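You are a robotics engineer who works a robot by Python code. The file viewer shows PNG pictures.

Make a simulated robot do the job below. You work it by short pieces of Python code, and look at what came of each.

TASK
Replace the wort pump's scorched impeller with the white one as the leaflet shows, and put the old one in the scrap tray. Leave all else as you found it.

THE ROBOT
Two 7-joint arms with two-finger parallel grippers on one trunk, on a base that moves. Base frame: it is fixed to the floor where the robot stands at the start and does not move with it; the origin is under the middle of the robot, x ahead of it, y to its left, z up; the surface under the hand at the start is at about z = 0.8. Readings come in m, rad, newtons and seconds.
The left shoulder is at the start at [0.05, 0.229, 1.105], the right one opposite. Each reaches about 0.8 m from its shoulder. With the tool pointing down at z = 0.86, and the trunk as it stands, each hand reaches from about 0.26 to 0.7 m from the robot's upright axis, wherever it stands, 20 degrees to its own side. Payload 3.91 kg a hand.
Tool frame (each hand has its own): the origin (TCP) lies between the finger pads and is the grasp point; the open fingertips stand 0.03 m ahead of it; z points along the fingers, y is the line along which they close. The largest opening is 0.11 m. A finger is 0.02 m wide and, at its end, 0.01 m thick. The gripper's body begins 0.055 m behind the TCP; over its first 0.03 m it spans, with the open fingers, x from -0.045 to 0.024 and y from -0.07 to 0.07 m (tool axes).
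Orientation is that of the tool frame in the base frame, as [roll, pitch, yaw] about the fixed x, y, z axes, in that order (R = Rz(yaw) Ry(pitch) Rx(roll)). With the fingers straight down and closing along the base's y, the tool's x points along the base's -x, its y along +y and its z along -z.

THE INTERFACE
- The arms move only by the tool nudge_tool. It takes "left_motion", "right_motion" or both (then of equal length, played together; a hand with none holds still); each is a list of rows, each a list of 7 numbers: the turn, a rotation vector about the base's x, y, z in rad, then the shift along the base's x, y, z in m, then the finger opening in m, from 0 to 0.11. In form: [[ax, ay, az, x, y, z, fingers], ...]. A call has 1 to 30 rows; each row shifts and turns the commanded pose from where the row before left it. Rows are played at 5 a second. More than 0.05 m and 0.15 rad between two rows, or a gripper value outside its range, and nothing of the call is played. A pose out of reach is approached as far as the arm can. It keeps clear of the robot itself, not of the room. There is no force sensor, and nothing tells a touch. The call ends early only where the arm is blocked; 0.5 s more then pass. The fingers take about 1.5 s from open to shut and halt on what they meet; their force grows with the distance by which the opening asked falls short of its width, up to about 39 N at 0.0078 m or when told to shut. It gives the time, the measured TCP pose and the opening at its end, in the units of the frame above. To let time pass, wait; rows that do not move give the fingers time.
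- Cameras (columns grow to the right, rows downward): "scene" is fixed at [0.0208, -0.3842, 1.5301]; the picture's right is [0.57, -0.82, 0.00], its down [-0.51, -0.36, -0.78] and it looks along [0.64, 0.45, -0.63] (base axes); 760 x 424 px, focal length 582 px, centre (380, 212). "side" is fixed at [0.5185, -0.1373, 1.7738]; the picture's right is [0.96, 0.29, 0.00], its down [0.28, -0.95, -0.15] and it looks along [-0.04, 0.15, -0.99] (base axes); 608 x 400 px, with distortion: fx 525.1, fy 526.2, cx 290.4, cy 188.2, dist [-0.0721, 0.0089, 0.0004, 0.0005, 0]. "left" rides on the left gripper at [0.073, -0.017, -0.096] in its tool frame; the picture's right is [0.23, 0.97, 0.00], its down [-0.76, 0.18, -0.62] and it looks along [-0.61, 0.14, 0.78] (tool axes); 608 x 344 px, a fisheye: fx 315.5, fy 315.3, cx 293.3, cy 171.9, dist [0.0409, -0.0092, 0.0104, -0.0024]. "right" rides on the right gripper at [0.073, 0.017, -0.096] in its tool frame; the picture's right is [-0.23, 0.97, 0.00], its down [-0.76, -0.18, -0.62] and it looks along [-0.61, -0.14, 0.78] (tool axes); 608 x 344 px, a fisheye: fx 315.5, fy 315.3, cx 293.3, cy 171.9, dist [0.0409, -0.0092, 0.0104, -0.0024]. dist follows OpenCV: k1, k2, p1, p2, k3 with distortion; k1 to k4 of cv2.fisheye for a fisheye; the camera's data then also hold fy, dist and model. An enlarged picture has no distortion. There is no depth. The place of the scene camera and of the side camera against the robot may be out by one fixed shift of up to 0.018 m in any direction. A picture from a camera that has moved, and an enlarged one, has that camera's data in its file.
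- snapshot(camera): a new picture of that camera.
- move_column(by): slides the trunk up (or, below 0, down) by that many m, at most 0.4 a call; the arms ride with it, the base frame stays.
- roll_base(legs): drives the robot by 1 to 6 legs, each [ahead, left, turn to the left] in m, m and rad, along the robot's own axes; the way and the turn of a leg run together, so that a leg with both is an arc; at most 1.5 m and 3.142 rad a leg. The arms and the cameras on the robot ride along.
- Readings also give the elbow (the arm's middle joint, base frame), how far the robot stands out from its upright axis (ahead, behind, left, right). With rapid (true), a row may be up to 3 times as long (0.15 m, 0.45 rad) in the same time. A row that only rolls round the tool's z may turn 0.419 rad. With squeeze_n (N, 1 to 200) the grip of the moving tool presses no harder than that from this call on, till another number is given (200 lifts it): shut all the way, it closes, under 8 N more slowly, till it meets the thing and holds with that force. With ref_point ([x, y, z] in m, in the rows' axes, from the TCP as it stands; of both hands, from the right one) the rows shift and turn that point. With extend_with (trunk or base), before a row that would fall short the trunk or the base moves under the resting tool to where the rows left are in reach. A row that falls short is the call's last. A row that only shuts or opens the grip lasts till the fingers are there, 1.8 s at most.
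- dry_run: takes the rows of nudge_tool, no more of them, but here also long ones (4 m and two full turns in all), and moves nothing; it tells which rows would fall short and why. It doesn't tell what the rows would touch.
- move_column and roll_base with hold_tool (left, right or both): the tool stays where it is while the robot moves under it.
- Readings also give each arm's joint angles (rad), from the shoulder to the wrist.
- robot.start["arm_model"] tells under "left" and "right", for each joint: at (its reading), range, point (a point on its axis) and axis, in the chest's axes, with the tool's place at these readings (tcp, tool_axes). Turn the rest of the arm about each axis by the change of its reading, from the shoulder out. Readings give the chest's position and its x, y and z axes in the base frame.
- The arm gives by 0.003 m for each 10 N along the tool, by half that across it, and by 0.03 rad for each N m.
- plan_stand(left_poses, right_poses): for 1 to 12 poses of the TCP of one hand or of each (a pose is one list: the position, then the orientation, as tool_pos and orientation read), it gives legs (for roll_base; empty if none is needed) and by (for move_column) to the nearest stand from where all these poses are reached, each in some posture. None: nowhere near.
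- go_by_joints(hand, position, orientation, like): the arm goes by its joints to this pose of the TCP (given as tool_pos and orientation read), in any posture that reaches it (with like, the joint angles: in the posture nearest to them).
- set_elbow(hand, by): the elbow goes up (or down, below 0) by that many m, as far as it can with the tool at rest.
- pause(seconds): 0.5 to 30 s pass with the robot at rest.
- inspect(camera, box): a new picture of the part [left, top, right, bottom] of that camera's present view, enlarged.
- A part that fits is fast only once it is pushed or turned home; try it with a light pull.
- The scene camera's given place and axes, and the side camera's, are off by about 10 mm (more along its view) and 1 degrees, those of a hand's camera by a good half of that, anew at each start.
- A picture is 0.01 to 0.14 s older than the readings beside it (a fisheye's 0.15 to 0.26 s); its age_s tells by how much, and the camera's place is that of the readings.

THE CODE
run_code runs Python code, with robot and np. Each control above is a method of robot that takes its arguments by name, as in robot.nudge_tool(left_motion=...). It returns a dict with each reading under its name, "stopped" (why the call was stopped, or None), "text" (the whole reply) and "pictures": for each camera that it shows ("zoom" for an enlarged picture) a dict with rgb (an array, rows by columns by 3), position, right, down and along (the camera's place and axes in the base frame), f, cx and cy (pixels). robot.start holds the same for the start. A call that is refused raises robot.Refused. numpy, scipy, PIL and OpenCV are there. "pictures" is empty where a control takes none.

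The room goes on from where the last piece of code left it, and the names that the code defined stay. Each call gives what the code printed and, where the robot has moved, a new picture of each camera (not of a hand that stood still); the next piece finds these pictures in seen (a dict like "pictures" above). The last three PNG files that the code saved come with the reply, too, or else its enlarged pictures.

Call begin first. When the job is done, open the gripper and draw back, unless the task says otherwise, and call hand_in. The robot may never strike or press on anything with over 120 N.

Request:
begin()

```text
The code runs in /workdir/runs/start0.
time: 0.0
left_tool_pos: [0.5655, 0.1097, 1.1985]
left_orientation: [3.14, -0.002, 3.141]
left_finger_gap: 0.11
left_joint angles: [2.133, 0.047, -1.815, 0.518, -1.1, 1.953, -2.649]
left_elbow: [0.3141, 0.224, 1.2679]
right_tool_pos: [0.3749, -0.3011, 1.0975]
right_orientation: [3.141, 0.001, -3.141]
right_finger_gap: 0.1103
right_joint angles: [1.873, 1.124, -1.312, 1.934, -1.236, 2.011, -2.241]
right_elbow: [0.1915, -0.5016, 1.1535]
trunk travel left (down, up): [-0.325, 0.178]
robot x, y, heading: [0.0011, -0.0042, 0.0]
stands out: [0.612, 0.295, 0.295, 0.567]
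chest position: [0.0005, -0.0002, 1.1051]
chest axes: [[1.0, 0.0, 0.0], [0.0, 1.0, 0.0], [0.0, 0.0, 1.0]]
at 0 s; pictures: scene, right, left, side
```

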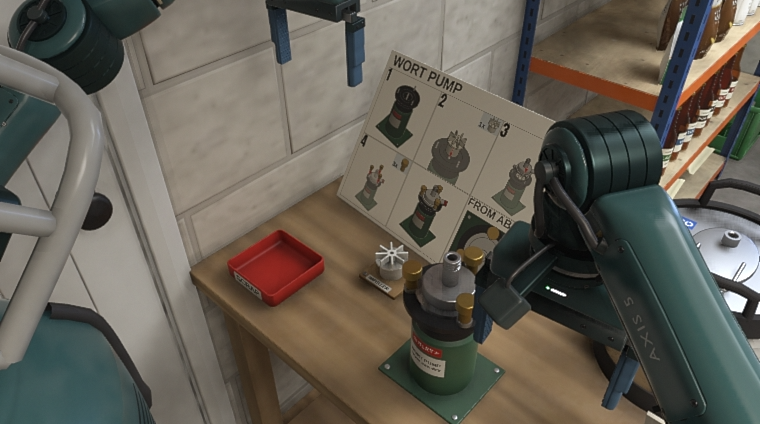

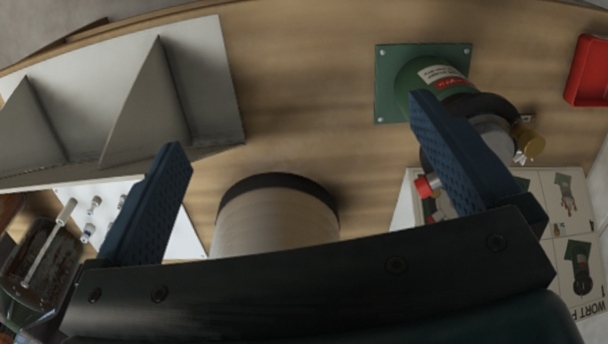

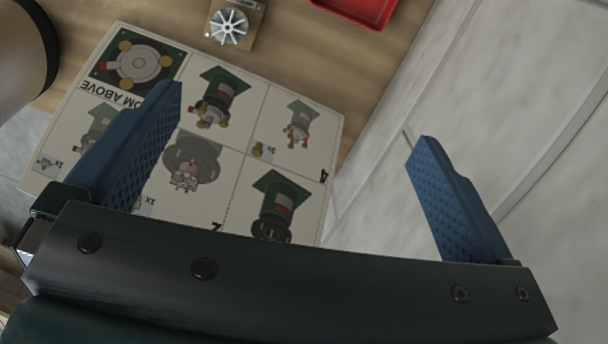

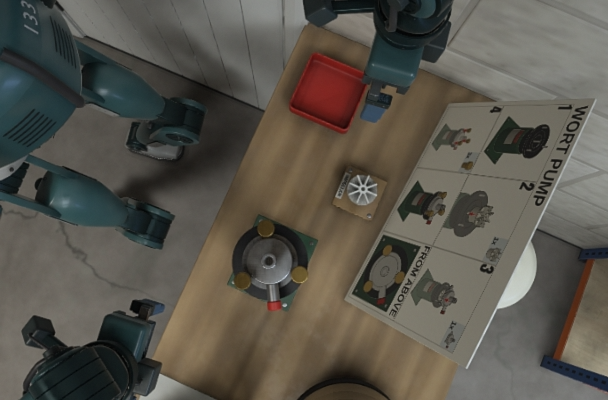

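```python
r=robot.inspect(camera="scene", box=[330,40,560,270])
r=robot.inspect(camera="side", box=[340,90,600,380])
r=robot.inspect(camera="scene", box=[350,220,520,424])
print(robot.start.keys()); print(robot.start["arm_model"])
```

```text
dict_keys(['stopped', 'text', 'time', 'left_tool_pos', 'left_orientation', 'left_finger_gap', 'left_joint angles', 'left_elbow', 'right_tool_pos', 'right_orientation', 'right_finger_gap', 'right_joint angles', 'right_elbow', 'trunk travel left (down, up)', 'robot x, y, heading', 'stands out', 'chest position', 'chest axes', 'pictures', 'arm_model'])
{'left': {'at': [2.13279, 0.04765, -1.81584, 0.51801, -1.10026, 1.9532, -2.64924], 'range': [[-1.15192, 2.96706], [-0.40143, 2.56563], [-2.56563, 2.56563], [0.03491, 2.51327], [-2.86234, 2.86234], [-2.00713, 2.00713], [-3.00197, 3.00197]], 'point': [[0.05, 0.1646, 0.0], [0.05, 0.229, 0.0], [0.1286, 0.2334, 0.0495], [0.3154, 0.2244, 0.1614], [0.3993, 0.1996, 0.2056], [0.5661, 0.1101, 0.2817], [0.5661, 0.1101, 0.2267]], 'axis': [[0.0, -1.0, 0.0], [-0.5329, 0.0, 0.8462], [-0.8452, -0.0475, -0.5323], [0.5073, 0.2423, -0.827], [-0.8176, 0.4386, -0.373], [0.4727, 0.8812, 0.0], [0.0001, 0.0, 1.0]], 'slides': [False, False, False, False, False, False, False], 'tcp': [0.5661, 0.1101, 0.0917], 'tool_axes': [[-1.0, 0.0, 0.0001], [0.0, 1.0, 0.0], [-0.0001, 0.0, -1.0]]}, 'right': {'at': [1.87256, 1.12452, -1.31231, 1.93295, -1.23482, 2.00992, -2.24013], 'range': [[-1.15192, 2.96706], [-0.40143, 2.56563], [-2.56563, 2.56563], [0.03491, 2.51327], [-2.86234, 2.86234], [-2.00713, 2.00713], [-3.00197, 3.00197]], 'point': [[0.05, -0.1646, 0.0], [0.05, -0.229, 0.0], [0.0883, -0.3129, 0.0119], [0.1929, -0.5003, 0.0498], [0.2599, -0.4461, 0.0966], [0.3744, -0.3013, 0.1834], [0.3744, -0.3013, 0.1284]], 'axis':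 [[0.0, -1.0, 0.0], [0.2972, 0.0, -0.9548], [0.412, -0.9021, 0.1283], [-0.5075, -0.1103, 0.8545], [0.5616, 0.7098, 0.4252], [-0.7842, 0.6205, 0.0001], [-0.0001, 0.0, -1.0]], 'slides': [False, False, False, False, False, False, False], 'tcp': [0.3744, -0.3013, -0.0066], 'tool_axes': [[-1.0, 0.0, 0.0001], [0.0, 1.0, 0.0], [-0.0001, 0.0, -1.0]]}}
at 0 s; pictures: 002_zoom.png, 003_zoom.png, 004_zoom.png
```

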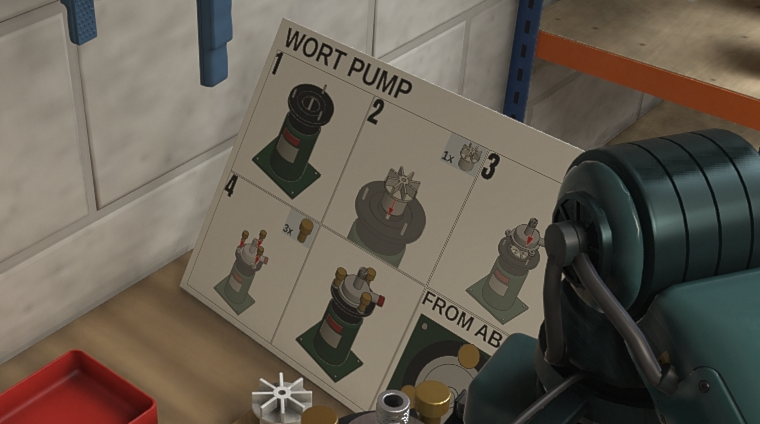

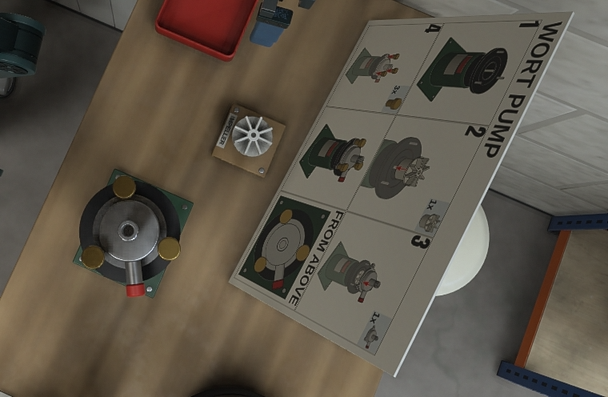

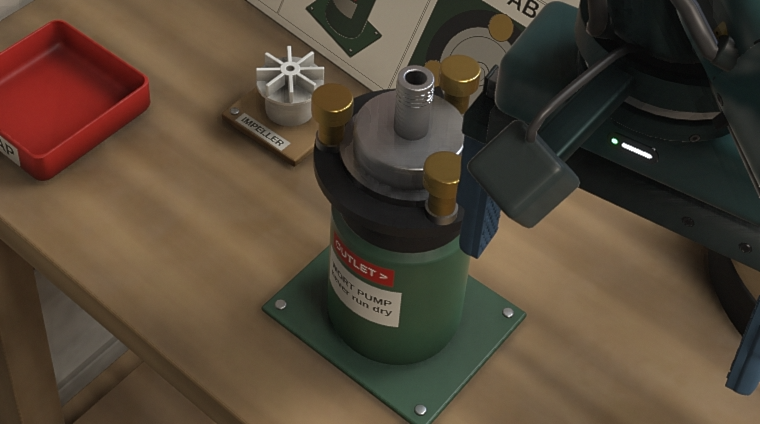

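```python
from PIL import Image
def Z(cam,box,name=None,rot=0):
    r=robot.inspect(camera=cam, box=box)
    p=r['pictures']['zoom']
    if name:
        im=Image.fromarray(p['rgb'])
        if rot: im=im.rotate(rot,expand=True)
        im.save(name)
    return p
a=[Z("scene",b)['rgb'] for b in ([360,65,450,155],[415,95,505,185],[470,130,560,220],[335,135,425,225],[385,165,475,255],[440,190,530,280])]
print([x.shape for x in a])
def crop(x): return x[:,168:592]
Image.fromarray(np.hstack([crop(x) for x in a[:3]])).save('a.png')
Image.fromarray(np.hstack([crop(x) for x in a[3:]])).save('b.png')
```

```text
[(424, 760, 3), (424, 760, 3), (424, 760, 3), (424, 760, 3), (424, 760, 3), (424, 760, 3)]
at 0 s; pictures: a.png, b.png
```

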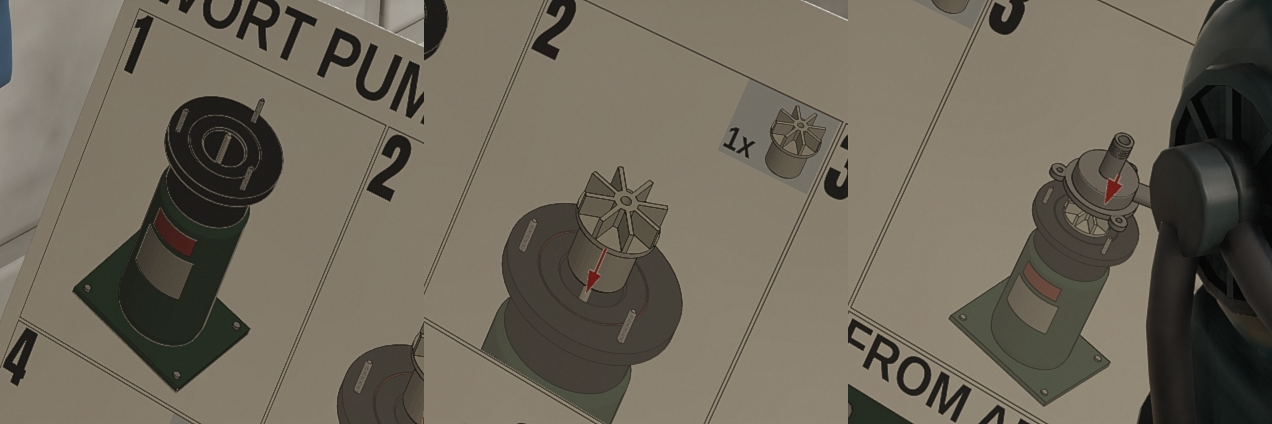

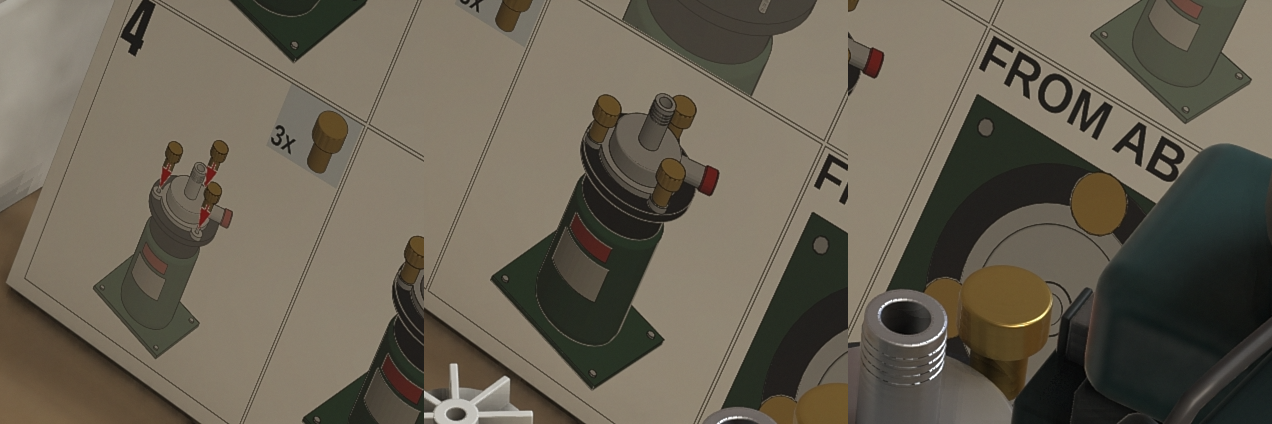

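```python
p1=Z("side",[215,205,325,315],'a.png')
p2=Z("side",[340,220,440,320],'b.png',rot=115)
p3=Z("side",[400,240,500,360],'c.png',rot=115)
for k in ('position','right','down','along','f','cx','cy'): print(k,p1[k])
print(p1.keys()); print(robot.start['pictures']['left'].keys())
```

```text
position [ 0.5185 -0.1373  1.7738]
right [0.958  0.2867 0.    ]
down [ 0.2833 -0.9467 -0.1534]
along [-0.044   0.1469 -0.9882]
f 1887.3
cx 377.7
cy -60.5
dict_keys(['position', 'right', 'down', 'along', 'f', 'cx', 'cy', 'age_s', 'rgb'])
dict_keys(['position', 'right', 'down', 'along', 'f', 'cx', 'cy', 'fy', 'dist', 'model', 'age_s', 'rgb'])
at 0 s; pictures: a.png, b.png, c.png
```

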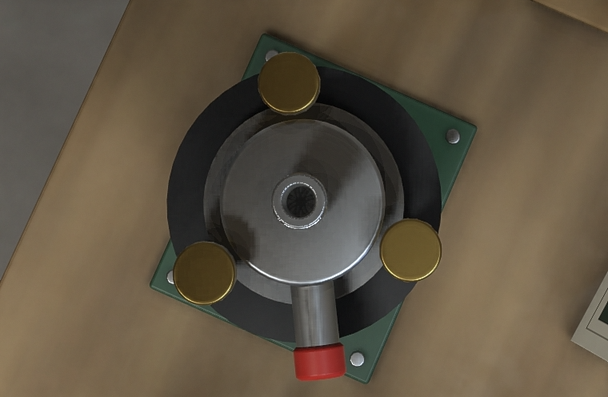

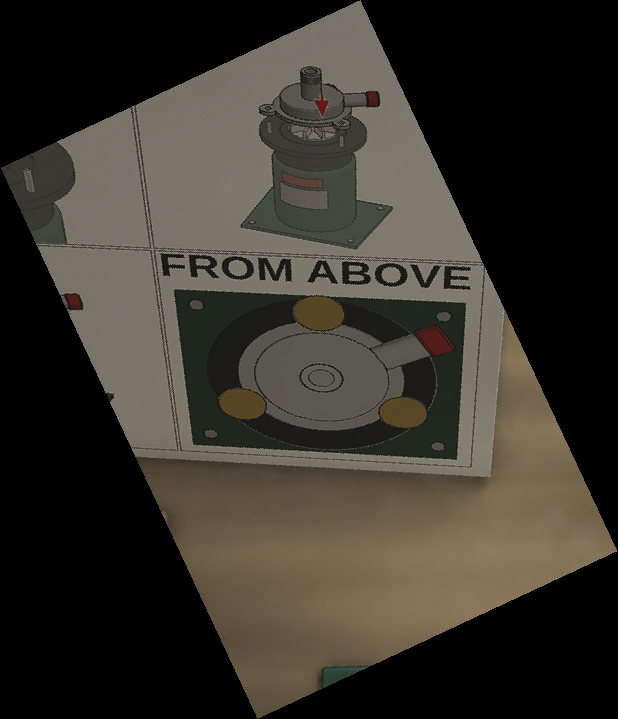

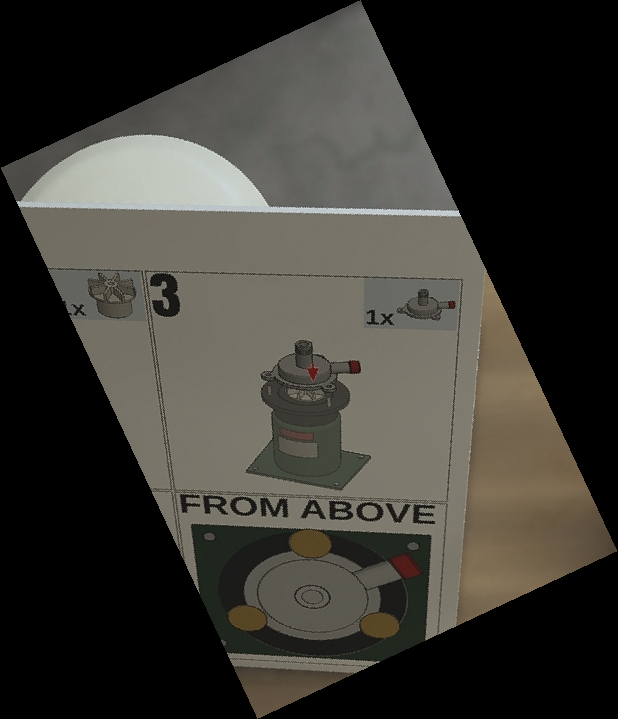

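```python
import cv2, pickle
from scipy.spatial.transform import Rotation as Rot
np.set_printoptions(precision=4,suppress=True,linewidth=160)
def camR(p): return np.array([p['right'],p['down'],p['along']]).T
def ray_c(p,uv):
    u,v=uv; f=p['f']; fy=p.get('fy',f)
    if p.get('dist') is not None:
        K=np.array([[f,0,p['cx']],[0,fy,p['cy']],[0,0,1.]])
        pt=np.array([[[u,v]]],float)
        if 'fish' in str(p.get('model')): x,y=cv2.fisheye.undistortPoints(pt,K,np.array(p['dist'],float))[0,0]
        else: x,y=cv2.undistortPoints(pt,K,np.array(p['dist'],float))[0,0]
    else: x,y=(u-p['cx'])/f,(v-p['cy'])/fy
    d=np.array([x,y,1.]); return d/np.linalg.norm(d)
def ray(p,uv): return np.array(p['position'],float), camR(p)@ray_c(p,uv)
def proj_c(p,c):
    c=np.atleast_2d(c).astype(float); f=p['f']; fy=p.get('fy',f)
    K=np.array([[f,0,p['cx']],[0,fy,p['cy']],[0,0,1.]])
    if p.get('dist') is not None:
        if 'fish' in str(p.get('model')): return cv2.fisheye.projectPoints(c[None],np.zeros(3),np.zeros(3),K,np.array(p['dist'],float))[0][0]
        return cv2.projectPoints(c,np.zeros(3),np.zeros(3),K,np.array(p['dist'],float))[0][:,0]
    return np.c_[c[:,0]/c[:,2]*f+p['cx'],c[:,1]/c[:,2]*fy+p['cy']]
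def proj(p,X): return proj_c(p,(np.atleast_2d(X)-np.array(p['position']))@camR(p))
def tri(*obs):
    A=np.zeros((3,3));b=np.zeros(3);rs=[ray(p,uv) for p,uv in obs]
    for o,d in rs:
        M=np.eye(3)-np.outer(d,d);A+=M;b+=M@o
    X=np.linalg.solve(A,b)
    return X,[round(float(np.linalg.norm(np.cross(X-o,d))),4) for o,d in rs]
def onz(p,uv,z):
    o,d=ray(p,uv); return o+d*(z-o[2])/d[2]
S0=robot.start['pictures']
print(S0['side'].get('model'),S0['left'].get('model'))
sc=Z("scene",[350,220,520,424])
sd=p1
for n,a,b in [('nutL',(332,97),(289,82)),('nutF',(459,68),(411,250)),('nutR',(443,166),(204,272)),('inlet',(415,77),(300,201)),('screw',(508,313),(357,358))]:
    print(n,tri((sc,a),(sd,b)))
print('imp',tri((sc,(290,68)),(S0['side'],(363,189))))
for a,b in [((282,231),(316,53)),((325,264),(366,72)),((272,298),(347,130)),((228,263),(289,107))]:
    print('tray',tri((S0['scene'],a),(S0['side'],b)))
print('corner',tri((S0['scene'],(191,268)),(S0['side'],(308,25))))
for a,b in [((391,50),(596,99)),((337,195),(447,103))]: print('leaf',tri((S0['scene'],a),(S0['side'],b)))
print(onz(S0['side'],(345,299),0.8),onz(S0['side'],(466,368),1.02))
for uv in [(308,25),(155,355),(230,190),(340,383)]: print(onz(S0['side'],uv,0.8))
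```

```text
radial fisheye
nutL (array([ 0.4731, -0.1023,  1.015 ]), [0.0133, 0.0133])
nutF (array([ 0.5388, -0.1531,  1.0154]), [0.0142, 0.0142])
nutR (array([ 0.4624, -0.1842,  1.0136]), [0.0134, 0.0134])
inlet (array([ 0.4921, -0.1467,  1.0405]), [0.0135, 0.0135])
screw (array([ 0.5325, -0.2143,  0.8199]), [0.0164, 0.0164])
imp (array([0.606 , 0.0177, 0.8749]), [0.0148, 0.0148])
tray (array([0.4777, 0.1686, 0.9566]), [0.044, 0.044])
tray (array([0.5724, 0.1968, 0.8109]), [0.0668, 0.0668])
tray (array([0.5351, 0.1924, 0.7122]), [0.0244, 0.0244])
tray (array([0.4225, 0.143 , 0.9181]), [0.025, 0.025])
corner (array([0.4237, 0.3093, 0.8236]), [0.0112, 0.0112])
leaf (array([0.8622, 0.1925, 1.0934]), [0.0127, 0.0127])
leaf (array([0.7178, 0.2243, 0.8371]), [0.0163, 0.0163])
[ 0.629  -0.1595  0.8   ] [ 0.7934 -0.1983  1.02  ]
[0.4147 0.3312 0.8   ]
[ 0.3277 -0.3547  0.8   ]
[ 0.3675 -0.0283  0.8   ]
[ 0.6613 -0.3047  0.8   ]
at 0 s; pictures: 014_zoom.png
```

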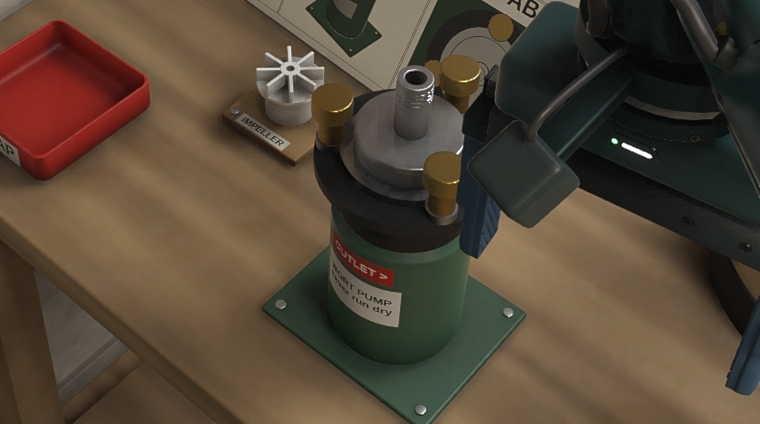

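```python
ST={'r':robot.start}
def upd(r):
    if 'right_tool_pos' in r: ST['r']=r
    if r.get('stopped'): print('STOPPED',r['stopped'])
    return r
def pose(h):
    r=ST['r']; return np.array(r[h+'_tool_pos'],float), Rot.from_euler('xyz',r[h+'_orientation']).as_matrix()
def gap(h): return ST['r'][h+'_finger_gap']
def show(h=None):
    r=ST['r']
    for k in ([h] if h else ['left','right']):
        print(k,np.array(r[k+'_tool_pos']),np.array(r[k+'_orientation']),'gap',r[k+'_finger_gap'],'q',np.array(r[k+'_joint angles']),'t',r['time'])
RD=Rot.from_euler('xyz',[np.pi,0,np.pi]).as_matrix()
def Rdown(yaw_deg): return Rot.from_euler('z',yaw_deg,degrees=True).as_matrix()@RD
r=upd(robot.move_column(by=0.15)); print(r['text'])
```

```text
time: 2.4
left_tool_pos: [0.5662, 0.1113, 1.3453]
left_orientation: [3.14, -0.002, 3.141]
left_finger_gap: 0.11
left_joint angles: [2.131, 0.049, -1.812, 0.522, -1.105, 1.953, -2.648]
left_elbow: [0.317, 0.2246, 1.4173]
right_tool_pos: [0.3753, -0.3019, 1.2478]
right_orientation: [3.141, 0.001, -3.141]
right_finger_gap: 0.1103
right_joint angles: [1.873, 1.126, -1.314, 1.932, -1.236, 2.009, -2.241]
right_elbow: [0.194, -0.5001, 1.3068]
trunk travel left (down, up): [-0.475, 0.028]
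robot x, y, heading: [0.0011, -0.0042, 0.0]
stands out: [0.613, 0.295, 0.295, 0.567]
chest position: [-0.0009, 0.0004, 1.255]
chest axes: [[1.0, 0.0, -0.0002], [0.0, 1.0, 0.0002], [0.0002, -0.0002, 1.0]]
at 2 s; pictures: scene, right, left, side
```

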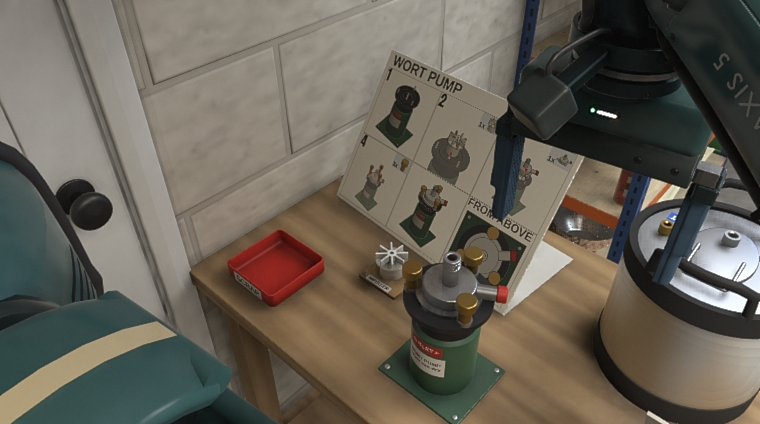

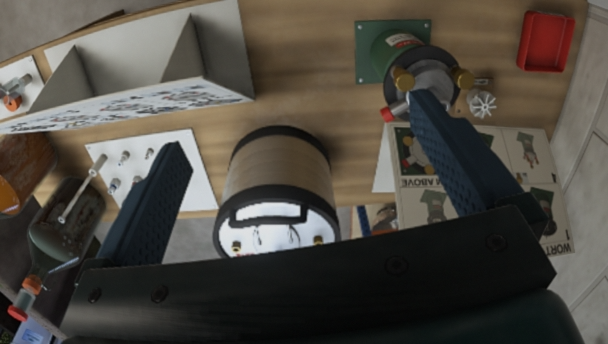

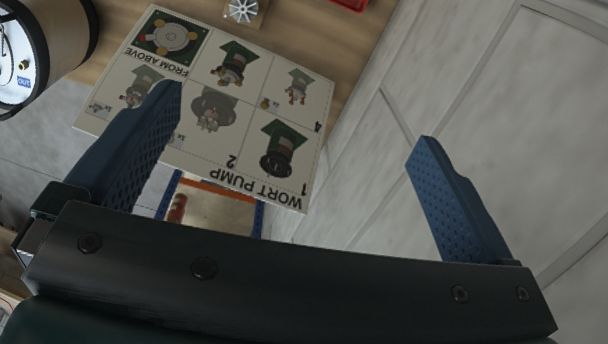

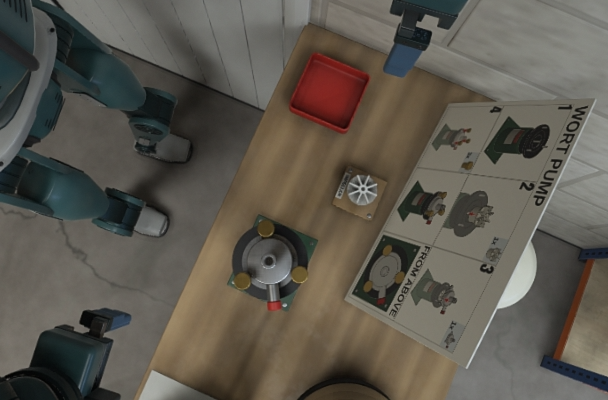

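```python
GR={'left':0.11,'right':0.11}
def rows_to(h,pos=None,R=None,grip=None,step=0.03,rstep=0.12,start=None):
    p0,R0=start if start is not None else pose(h)
    dp=np.zeros(3) if pos is None else np.array(pos,float)-p0
    rv=np.zeros(3) if R is None else Rot.from_matrix(R@R0.T).as_rotvec()
    n=int(max(1,np.ceil(np.linalg.norm(dp)/step),np.ceil(np.linalg.norm(rv)/rstep)))
    g=GR[h] if grip is None else grip
    return [list(map(float,np.r_[rv/n,dp/n,g]))]*n
def play(h,rows,**kw):
    r=None
    for i in range(0,len(rows),30):
        r=upd(robot.nudge_tool(**{h+'_motion':rows[i:i+30]},**kw))
        GR[h]=rows[min(i+29,len(rows)-1)][6]
        if r.get('stopped'): break
    return r
def goto(h,pos=None,R=None,grip=None,step=0.03,rstep=0.12,**kw):
    return play(h,rows_to(h,pos,R,grip,step,rstep),**kw)
VIEWS=[]
def snap(h,tag=''):
    r=upd(robot.snapshot(camera=h)); p=r['pictures'][h]
    p['tool']=pose(h) if h in('left','right') else None; p['cam']=h; p['tag']=tag
    VIEWS.append(p); return p
r=goto('right',[0.44,-0.15,1.15],RD); show('right'); print(r['text'])
r=robot.snapshot(camera='right'); print(r.keys(), r['text'])
```

```text
right [ 0.4398 -0.1481  1.1513] [ 3.141  0.001 -3.141] gap 0.1103 q [ 1.785  0.688 -1.569  1.815 -1.377  1.663 -2.004] t 4.4
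time: 4.4
left_tool_pos: [0.5655, 0.1091, 1.3465]
left_orientation: [3.14, -0.002, 3.141]
left_finger_gap: 0.11
left_joint angles: [2.131, 0.052, -1.81, 0.527, -1.105, 1.951, -2.644]
left_elbow: [0.3176, 0.2247, 1.4181]
right_tool_pos: [0.4398, -0.1481, 1.1513]
right_orientation: [3.141, 0.001, -3.141]
right_finger_gap: 0.1103
right_joint angles: [1.785, 0.688, -1.569, 1.815, -1.377, 1.663, -2.004]
right_elbow: [0.2944, -0.4108, 1.3103]
right joints allow a turn about the tool's z of: [5.061, -0.873]
trunk travel left (down, up): [-0.475, 0.028]
robot x, y, heading: [0.0011, -0.0042, 0.0]
stands out: [0.612, 0.295, 0.295, 0.469]
chest position: [-0.0007, 0.0, 1.2565]
chest axes: [[1.0, 0.0, 0.0001], [0.0, 1.0, 0.0002], [-0.0001, -0.0002, 1.0]]
dict_keys(['stopped', 'text', 'taken', 'pictures']) taken
at 4 s; pictures: scene, right, side
```

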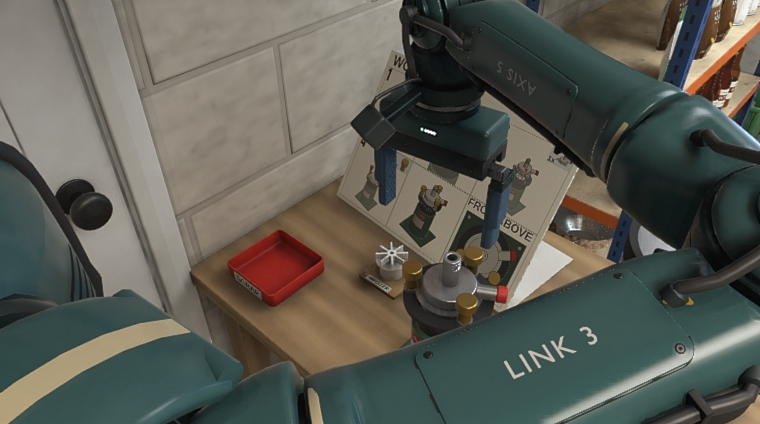

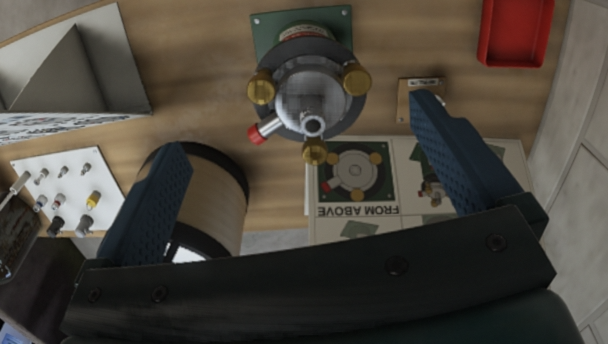

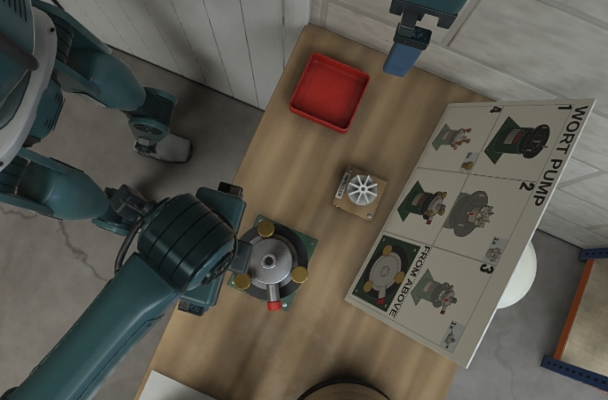

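```python
def zoom(h,box,tag=''):
    r=robot.inspect(camera=h,box=[int(round(b)) for b in box]); p=r['pictures']['zoom']
    p['tool']=pose(h) if h in('left','right') else None; p['cam']=h; p['tag']=tag
    VIEWS.append(p); return p
def snap(h,tag=''):
    r=robot.snapshot(camera=h); p=r['pictures'][h]
    p['tool']=pose(h) if h in('left','right') else None; p['cam']=h; p['tag']=tag
    VIEWS.append(p); return p
def zoom_at(h,X,w=200,tag=''):
    p=snap(h,tag); u,v=proj(p,X)[0]; H,W=p['rgb'].shape[:2]; hh=w*H/W
    u=np.clip(u,w/2,W-w/2); v=np.clip(v,hh/2,H-hh/2)
    return zoom(h,[u-w/2,v-hh/2,u+w/2,v+hh/2],tag)
def save(name,*ps,cols=2,scale=1):
    ims=[p['rgb'] if isinstance(p,dict) else p for p in ps]
    H=max(i.shape[0] for i in ims);W=max(i.shape[1] for i in ims)
    cols=min(cols,len(ims));rows=-(-len(ims)//cols)
    out=np.zeros((rows*H,cols*W,3),np.uint8)
    for k,i in enumerate(ims): out[k//cols*H:k//cols*H+i.shape[0],k%cols*W:k%cols*W+i.shape[1]]=i
    if scale!=1: out=cv2.resize(out,None,fx=scale,fy=scale,interpolation=cv2.INTER_CUBIC)
    Image.fromarray(out).save(name)
PC=np.array([0.49,-0.145,1.0])
z0=zoom_at('right',PC,260)
for k in ('position','right','down','along','f','cx','cy'): print(k,z0[k],VIEWS[-2][k])
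tp,tR=z0['tool']; print(tR.T@(z0['position']-tp), tR.T@camR(z0))
save('a.png',z0,scale=2)
```

```text
position [ 0.3676 -0.1304  1.2483] [ 0.3676 -0.1304  1.2483]
right [ 0.2292  0.9734 -0.0017] [ 0.2292  0.9734 -0.0017]
down [ 0.7618 -0.1783  0.6229] [ 0.7618 -0.1783  0.6229]
along [ 0.606  -0.144  -0.7823] [ 0.606  -0.144  -0.7823]
f 654.3 315.5
cx 260.2 293.3
cy 464.2 171.9
[ 0.0721  0.0178 -0.0971] [[-0.2298 -0.7623 -0.6051]
 [ 0.9733 -0.1784 -0.1448]
 [ 0.0025 -0.6222  0.7828]]
at 4 s; pictures: a.png
```

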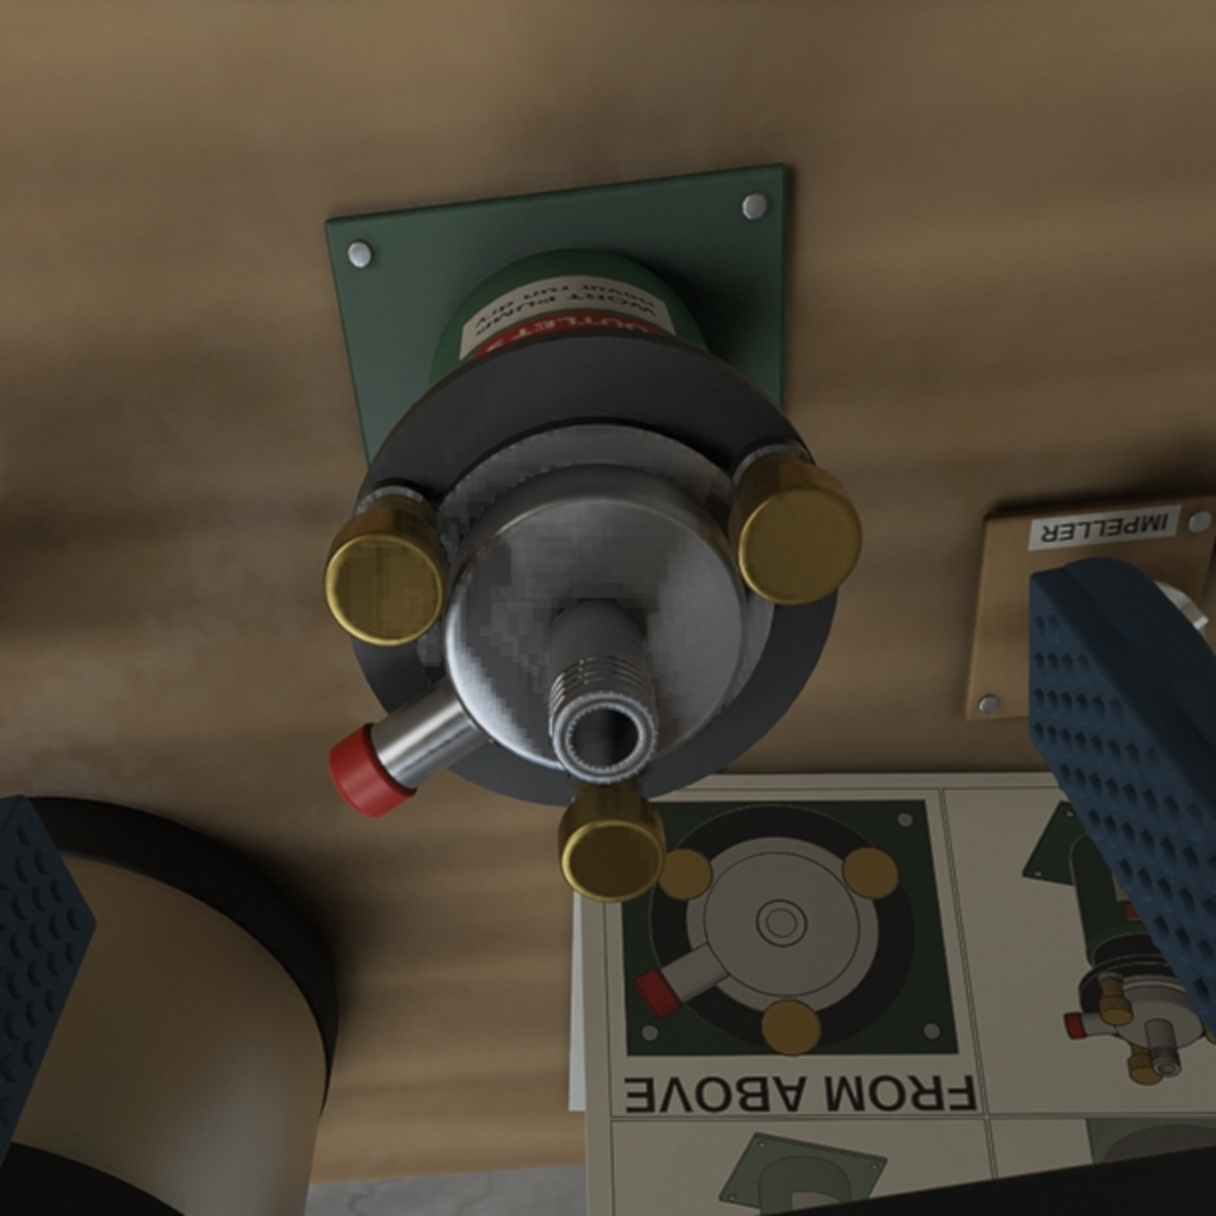

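```python
CAL=[z0]
for pos,yaw in [([0.47,-0.19,1.15],40),([0.49,-0.12,1.15],-45),([0.49,-0.12,1.16],-100),([0.50,-0.145,1.16],-160),([0.50,-0.16,1.16],-220)]:
    r=goto('right',pos,Rdown(yaw)); show('right')
    if r['stopped']: break
    robot.pause(seconds=0.5) 
    upd(robot.pause(seconds=0.5))
    z=zoom_at('right',PC,260); CAL.append(z)
    tp,tR=z['tool']; print(tR.T@(z['position']-tp), Rot.from_matrix(tR.T@camR(z)).as_rotvec())
save('a.png',*CAL[:2]);save('b.png',*CAL[2:4]);save('c.png',*CAL[4:])
```

```text
right [ 0.4682 -0.1917  1.1476] [-3.137  0.    -2.441] gap 0.1103 q [ 1.733  0.754 -1.531  1.723 -1.433  1.705 -2.861] t 6.1
[ 0.0718  0.0176 -0.0969] [-0.4803 -0.6048  1.7256]
right [ 0.4921 -0.1172  1.1517] [-3.141 -0.003  2.354] gap 0.1103 q [ 1.789  0.52  -1.604  1.557 -1.381  1.649 -1.312] t 10.0
[ 0.0735  0.0176 -0.0939] [-0.4795 -0.602   1.7242]
right [ 0.4899 -0.1193  1.1575] [3.138 0.002 1.398] gap 0.1103 q [ 1.845  0.52  -1.663  1.553 -1.339  1.621 -0.368] t 13.0
[ 0.0731  0.0182 -0.096 ] [-0.4791 -0.6056  1.7223]
right [ 0.5004 -0.1455  1.1608] [-3.142  0.004  0.35 ] gap 0.1103 q [ 1.901  0.562 -1.742  1.525 -1.293  1.593  0.595] t 16.2
[ 0.0715  0.0167 -0.0966] [-0.4765 -0.6033  1.7228]
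right [ 0.4987 -0.1603  1.1607] [-3.135 -0.006 -0.706] gap 0.1103 q [ 1.958  0.593 -1.831  1.552 -1.255  1.538  1.618] t 19.4
[ 0.0728  0.0163 -0.0944] [-0.4776 -0.6025  1.723 ]
at 20 s; pictures: scene, right, side, a.png, b.png, c.png
```

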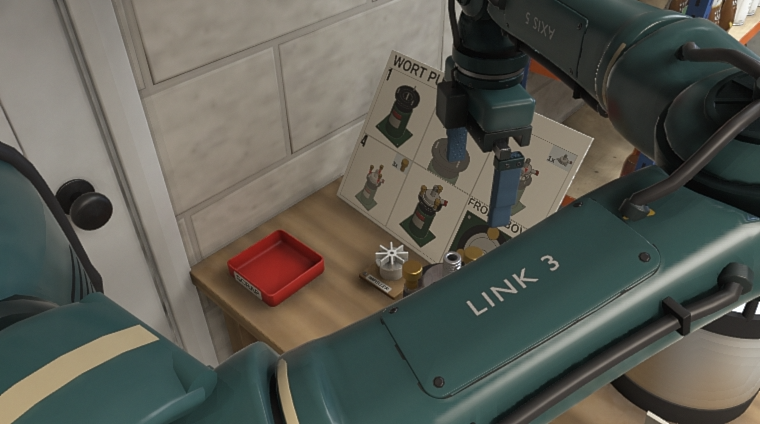

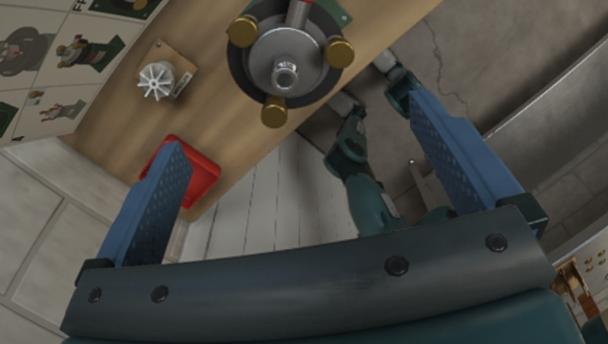

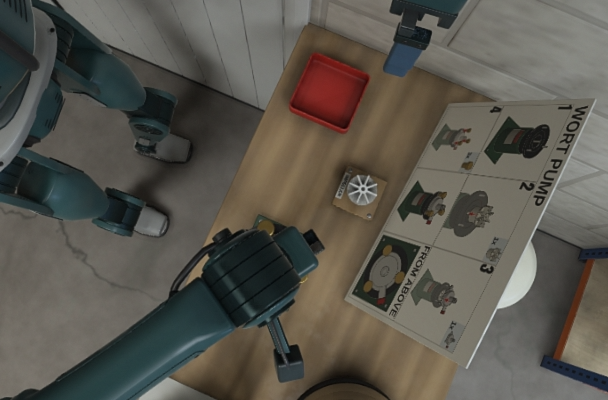

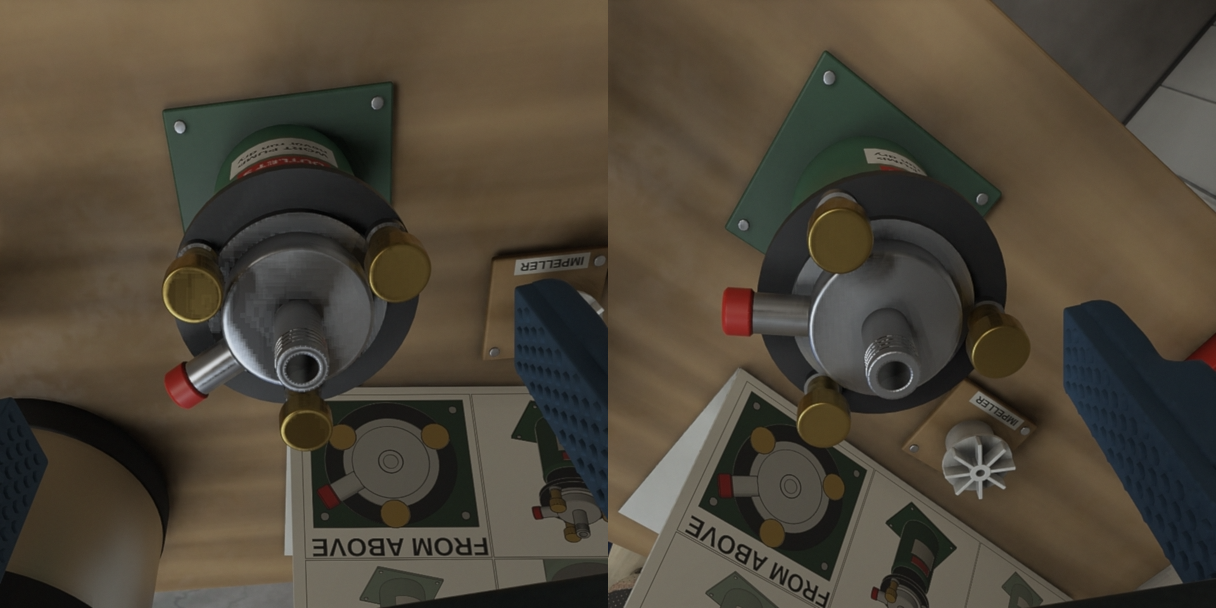

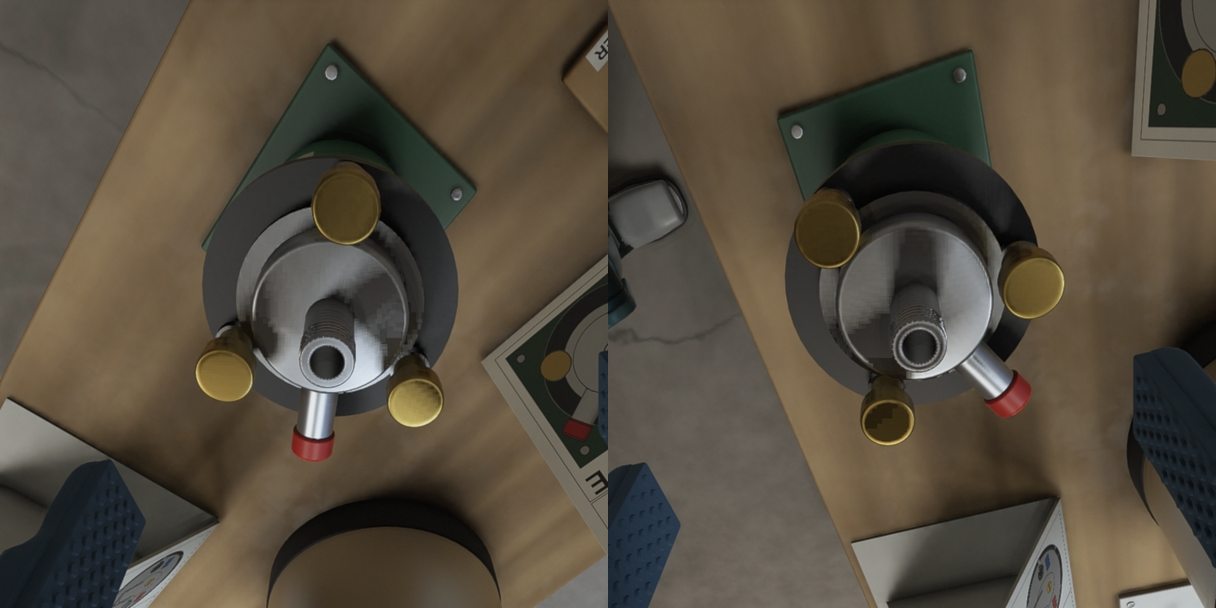

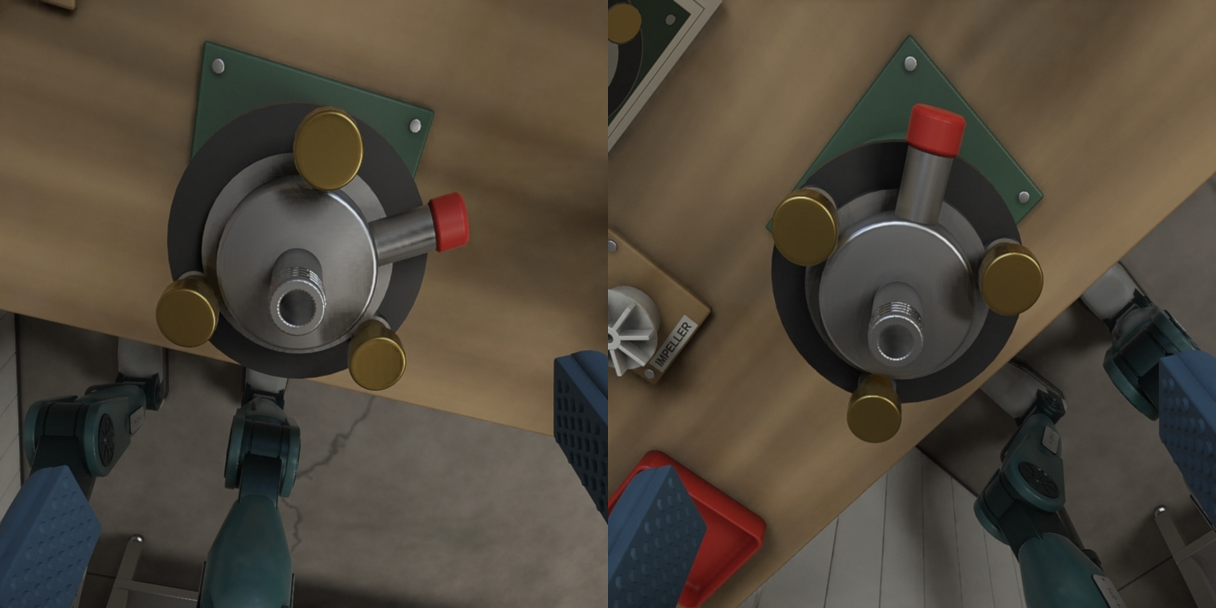

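```python
from scipy.optimize import least_squares
OBS=[{'nR':(192.5,294),'nL':(400,273.5),'nF':(305.5,429.5),'in':(302,369),'sA':(180,127),'sB':(377,103),'i1':(494,352),'i2':(599,261)},
{'nR':(232,241),'nL':(392,346),'nF':(215,424),'in':(285,375),'sA':(220,78),'sB':(373,199),'sD':(135,226),'i1':(306,448),'i2':(418,431)},
{'nL':(346,209),'nR':(224,375),'nF':(415,402),'in':(327,360),'sB':(331,72),'sC':(457,194)},
{'nL':(219,234),'nR':(279,421),'nF':(426,287),'in':(311,346),'sB':(188,132),'sC':(352,75)},
{'nF':(328,150),'nL':(186,318),'nR':(377,363),'in':(298,305),'sC':(218,66),'sD':(415,125)},
{'nF':(196,230),'nR':(404,283),'nL':(266,418),'in':(288,338),'sD':(302,64),'sA':(415,197)}]
def corr(p,x):
    q=dict(p); R=camR(p); q['position']=np.array(p['position'])+R@x[:3]
    R2=R@Rot.from_rotvec(x[3:6]).as_matrix(); q['right'],q['down'],q['along']=R2.T; return q
def BA(views,obs,x0=np.zeros(6)):
    names=sorted({k for o in obs for k in o})
    X0=[tri(*[(v,o[n]) for v,o in zip(views,obs) if n in o])[0] for n in names]
    def res(x):
        P=dict(zip(names,x[6:].reshape(-1,3))); out=[]
        for v,o in zip(views,obs):
            q=corr(v,x[:6])
            for n,uv in o.items(): out+=list(proj(q,P[n])[0]-uv)
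        return np.r_[out,x[:3]/0.005,x[3:6]/0.008]
    s=least_squares(res,np.r_[x0,np.ravel(X0)],x_scale=0.001)
    cov=np.linalg.inv(s.jac.T@s.jac)
    return s,dict(zip(names,s.x[6:].reshape(-1,3))),np.sqrt(np.diag(cov))
s,P,sd_=BA(CAL,OBS)
print(s.x[:6],sd_[:9],np.sqrt(np.mean(s.fun**2)));print(s.fun.round(1))
for k,v in P.items(): print(k,v)
```

```text
[-0.0011 -0.0016 -0.0006  0.0059  0.0059  0.0011] [0.0005 0.0032 0.0039 0.0038 0.0025 0.003  0.0029 0.002  0.0076] 1.2397991165232296
[ 1.9 -1.4  0.1 -3.4  2.4 -1.7  1.5 -2.8  0.5 -0.3  1.2 -0.6 -0.2 -0.4 -0.1 -0.2 -0.6 -0.1 -0.8  4.3  0.4  0.3 -0.7 -0.8 -0.7  0.2 -0.3  0.  -0.  -0.3 -0.1
  0.4 -0.   0.3 -1.6 -1.  -1.   0.4 -0.2  0.2 -0.7  2.2 -0.3  0.2 -0.   0.1 -0.4  2.   0.2  1.7 -1.7  2.2  0.4  1.2  0.8  0.4 -1.1  1.   2.2 -2.2  1.3 -2.9
  1.2 -1.7  0.7 -1.8 -0.7 -1.2  0.6 -0.2 -1.   0.9 -0.8  1.1 -0.6  0.9 -1.5  2.4 -0.3  0.5  0.4  0.2 -0.2 -0.3 -0.1  0.7  0.7  0.1]
i1 [ 0.6373 -0.0123  0.8095]
i2 [0.5797 0.0565 0.8147]
in [ 0.4957 -0.1429  1.021 ]
nF [ 0.5431 -0.1484  0.9957]
nL [ 0.4764 -0.0987  0.9953]
nR [ 0.4666 -0.1811  0.9957]
sA [ 0.4387 -0.1968  0.8022]
sB [ 0.4531 -0.0765  0.8018]
sC [ 0.5525 -0.088   0.805 ]
sD [ 0.5382 -0.2083  0.8025]
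at 20 s; pictures: none, as the robot has not moved
```

```python
for uv in [(90,38),(175,72),(262,108)]: print('floor line',onz(S0['side'],uv,0.0))
for uv in [(308,25),(380,55),(440,78),(490,98)]: print('table end',onz(S0['side'],uv,0.8))
r=goto('right',[0.47,-0.15,1.15],Rdown(-110)); r=goto('right',[0.45,-0.15,1.15],Rdown(0)); show()
r=robot.dry_run(left_motion=rows_to('left',[0.61,0.02,0.86],RD,step=0.1)); print(r['text'])
r=robot.dry_run(left_motion=rows_to('left',[0.495,-0.143,0.98],RD,step=0.1)); print(r['text'])
r=robot.dry_run(right_motion=rows_to('right',[0.61,0.02,0.86],RD,step=0.1)); print(r['text'])
r=robot.dry_run(right_motion=rows_to('right',[0.47,0.19,0.86],RD,step=0.1)); print(r['text'])
```

```text
floor line [-0.4183  0.4465  0.    ]
floor line [-0.075   0.4094  0.    ]
floor line [0.2626 0.3701 0.    ]
table end [0.4147 0.3312 0.8   ]
table end [0.5681 0.3115 0.8   ]
table end [0.6932 0.3002 0.8   ]
table end [0.7974 0.2897 0.8   ]
left [0.5657 0.1094 1.3465] [ 3.14  -0.002  3.141] gap 0.11 q [ 2.131  0.049 -1.81   0.52  -1.105  1.953 -2.648] t 28.0
right [ 0.4495 -0.1489  1.1507] [3.138 0.003 3.137] gap 0.1103 q [ 1.775  0.681 -1.562  1.778 -1.388  1.667 -2.03 ] t 28.0
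left hand would fall short: row 5 (row 5: the arm is stretched; short by 0.043 m and 0.0 rad; the last pose is in reach with the trunk moved by -0.1 m; with extend_with the robot looks for a place from which the rows are in reach)
left hand would fall short: row 4, 5 (row 4: the arm would meet the other arm; short by 0.014 m and 0.0 rad; no clear posture reaches the last pose from here; it does with the base 0.1 m ahead and 0.0 to the left; it does with the tool turned by [-0.524, 0.0, 0.0] rad about the base axes; with extend_with the robot looks for a place from which the rows are in reach)
right hand would fall short: row 4 (row 4: the arm is stretched; short by 0.046 m and 0.0 rad; no clear posture reaches the last pose from here; it does with the base 0.1 m ahead and 0.0 to the left; with extend_with the robot looks for a place from which the rows are in reach)
right hand would fall short: row 5 (row 5: joint 2 at its end (1 is at the shoulder); short by 0.044 m and 0.0 rad; no clear posture reaches the last pose from here; it does with the base 0.1 m ahead and 0.0 to the left; it does with the tool turned by [0.367, -0.367, 0.0] rad about the base axes; with extend_with the robot looks for a place from which the rows are in reach)
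at 28 s; pictures: scene, right, side
```

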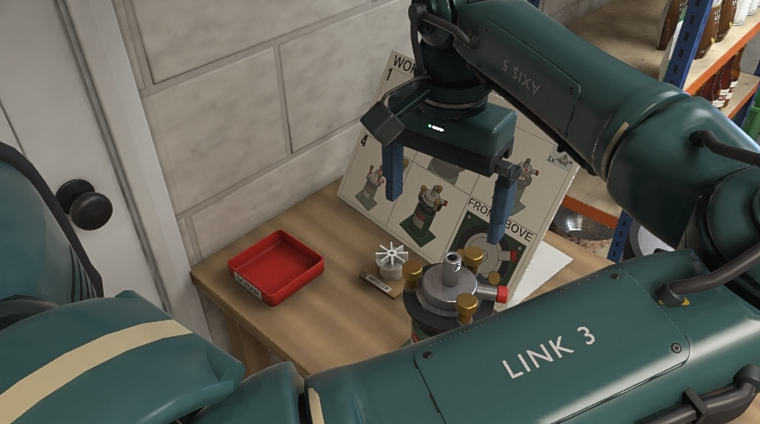

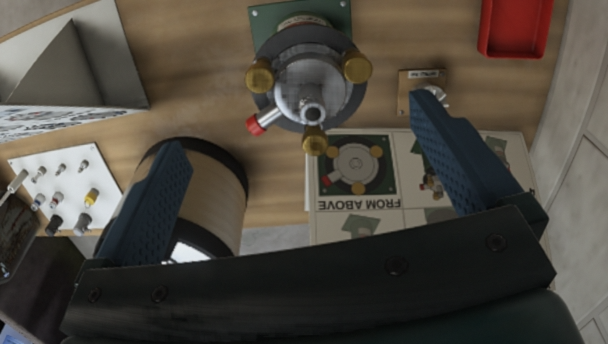

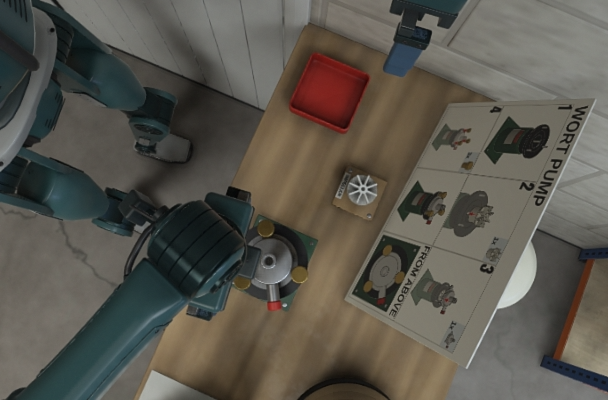

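```python
full=[v for v in VIEWS if v.get('dist') is not None]
print(len(full))
ims=[]
for v in full[-3:]:
    im=v['rgb'].copy()
    for y,c in [(-0.3,(0,255,0)),(-0.45,(255,0,0))]:
        for x in np.linspace(-0.3,0.3,7):
            u=proj(v,[x,y,0])[0]; cv2.circle(im,(int(u[0]),int(u[1])),2,c,-1)
    ims.append(im)
save('a.png',ims[1],scale=2); save('b.png',ims[2],scale=2)
```

```text
6
at 28 s; pictures: a.png, b.png
```

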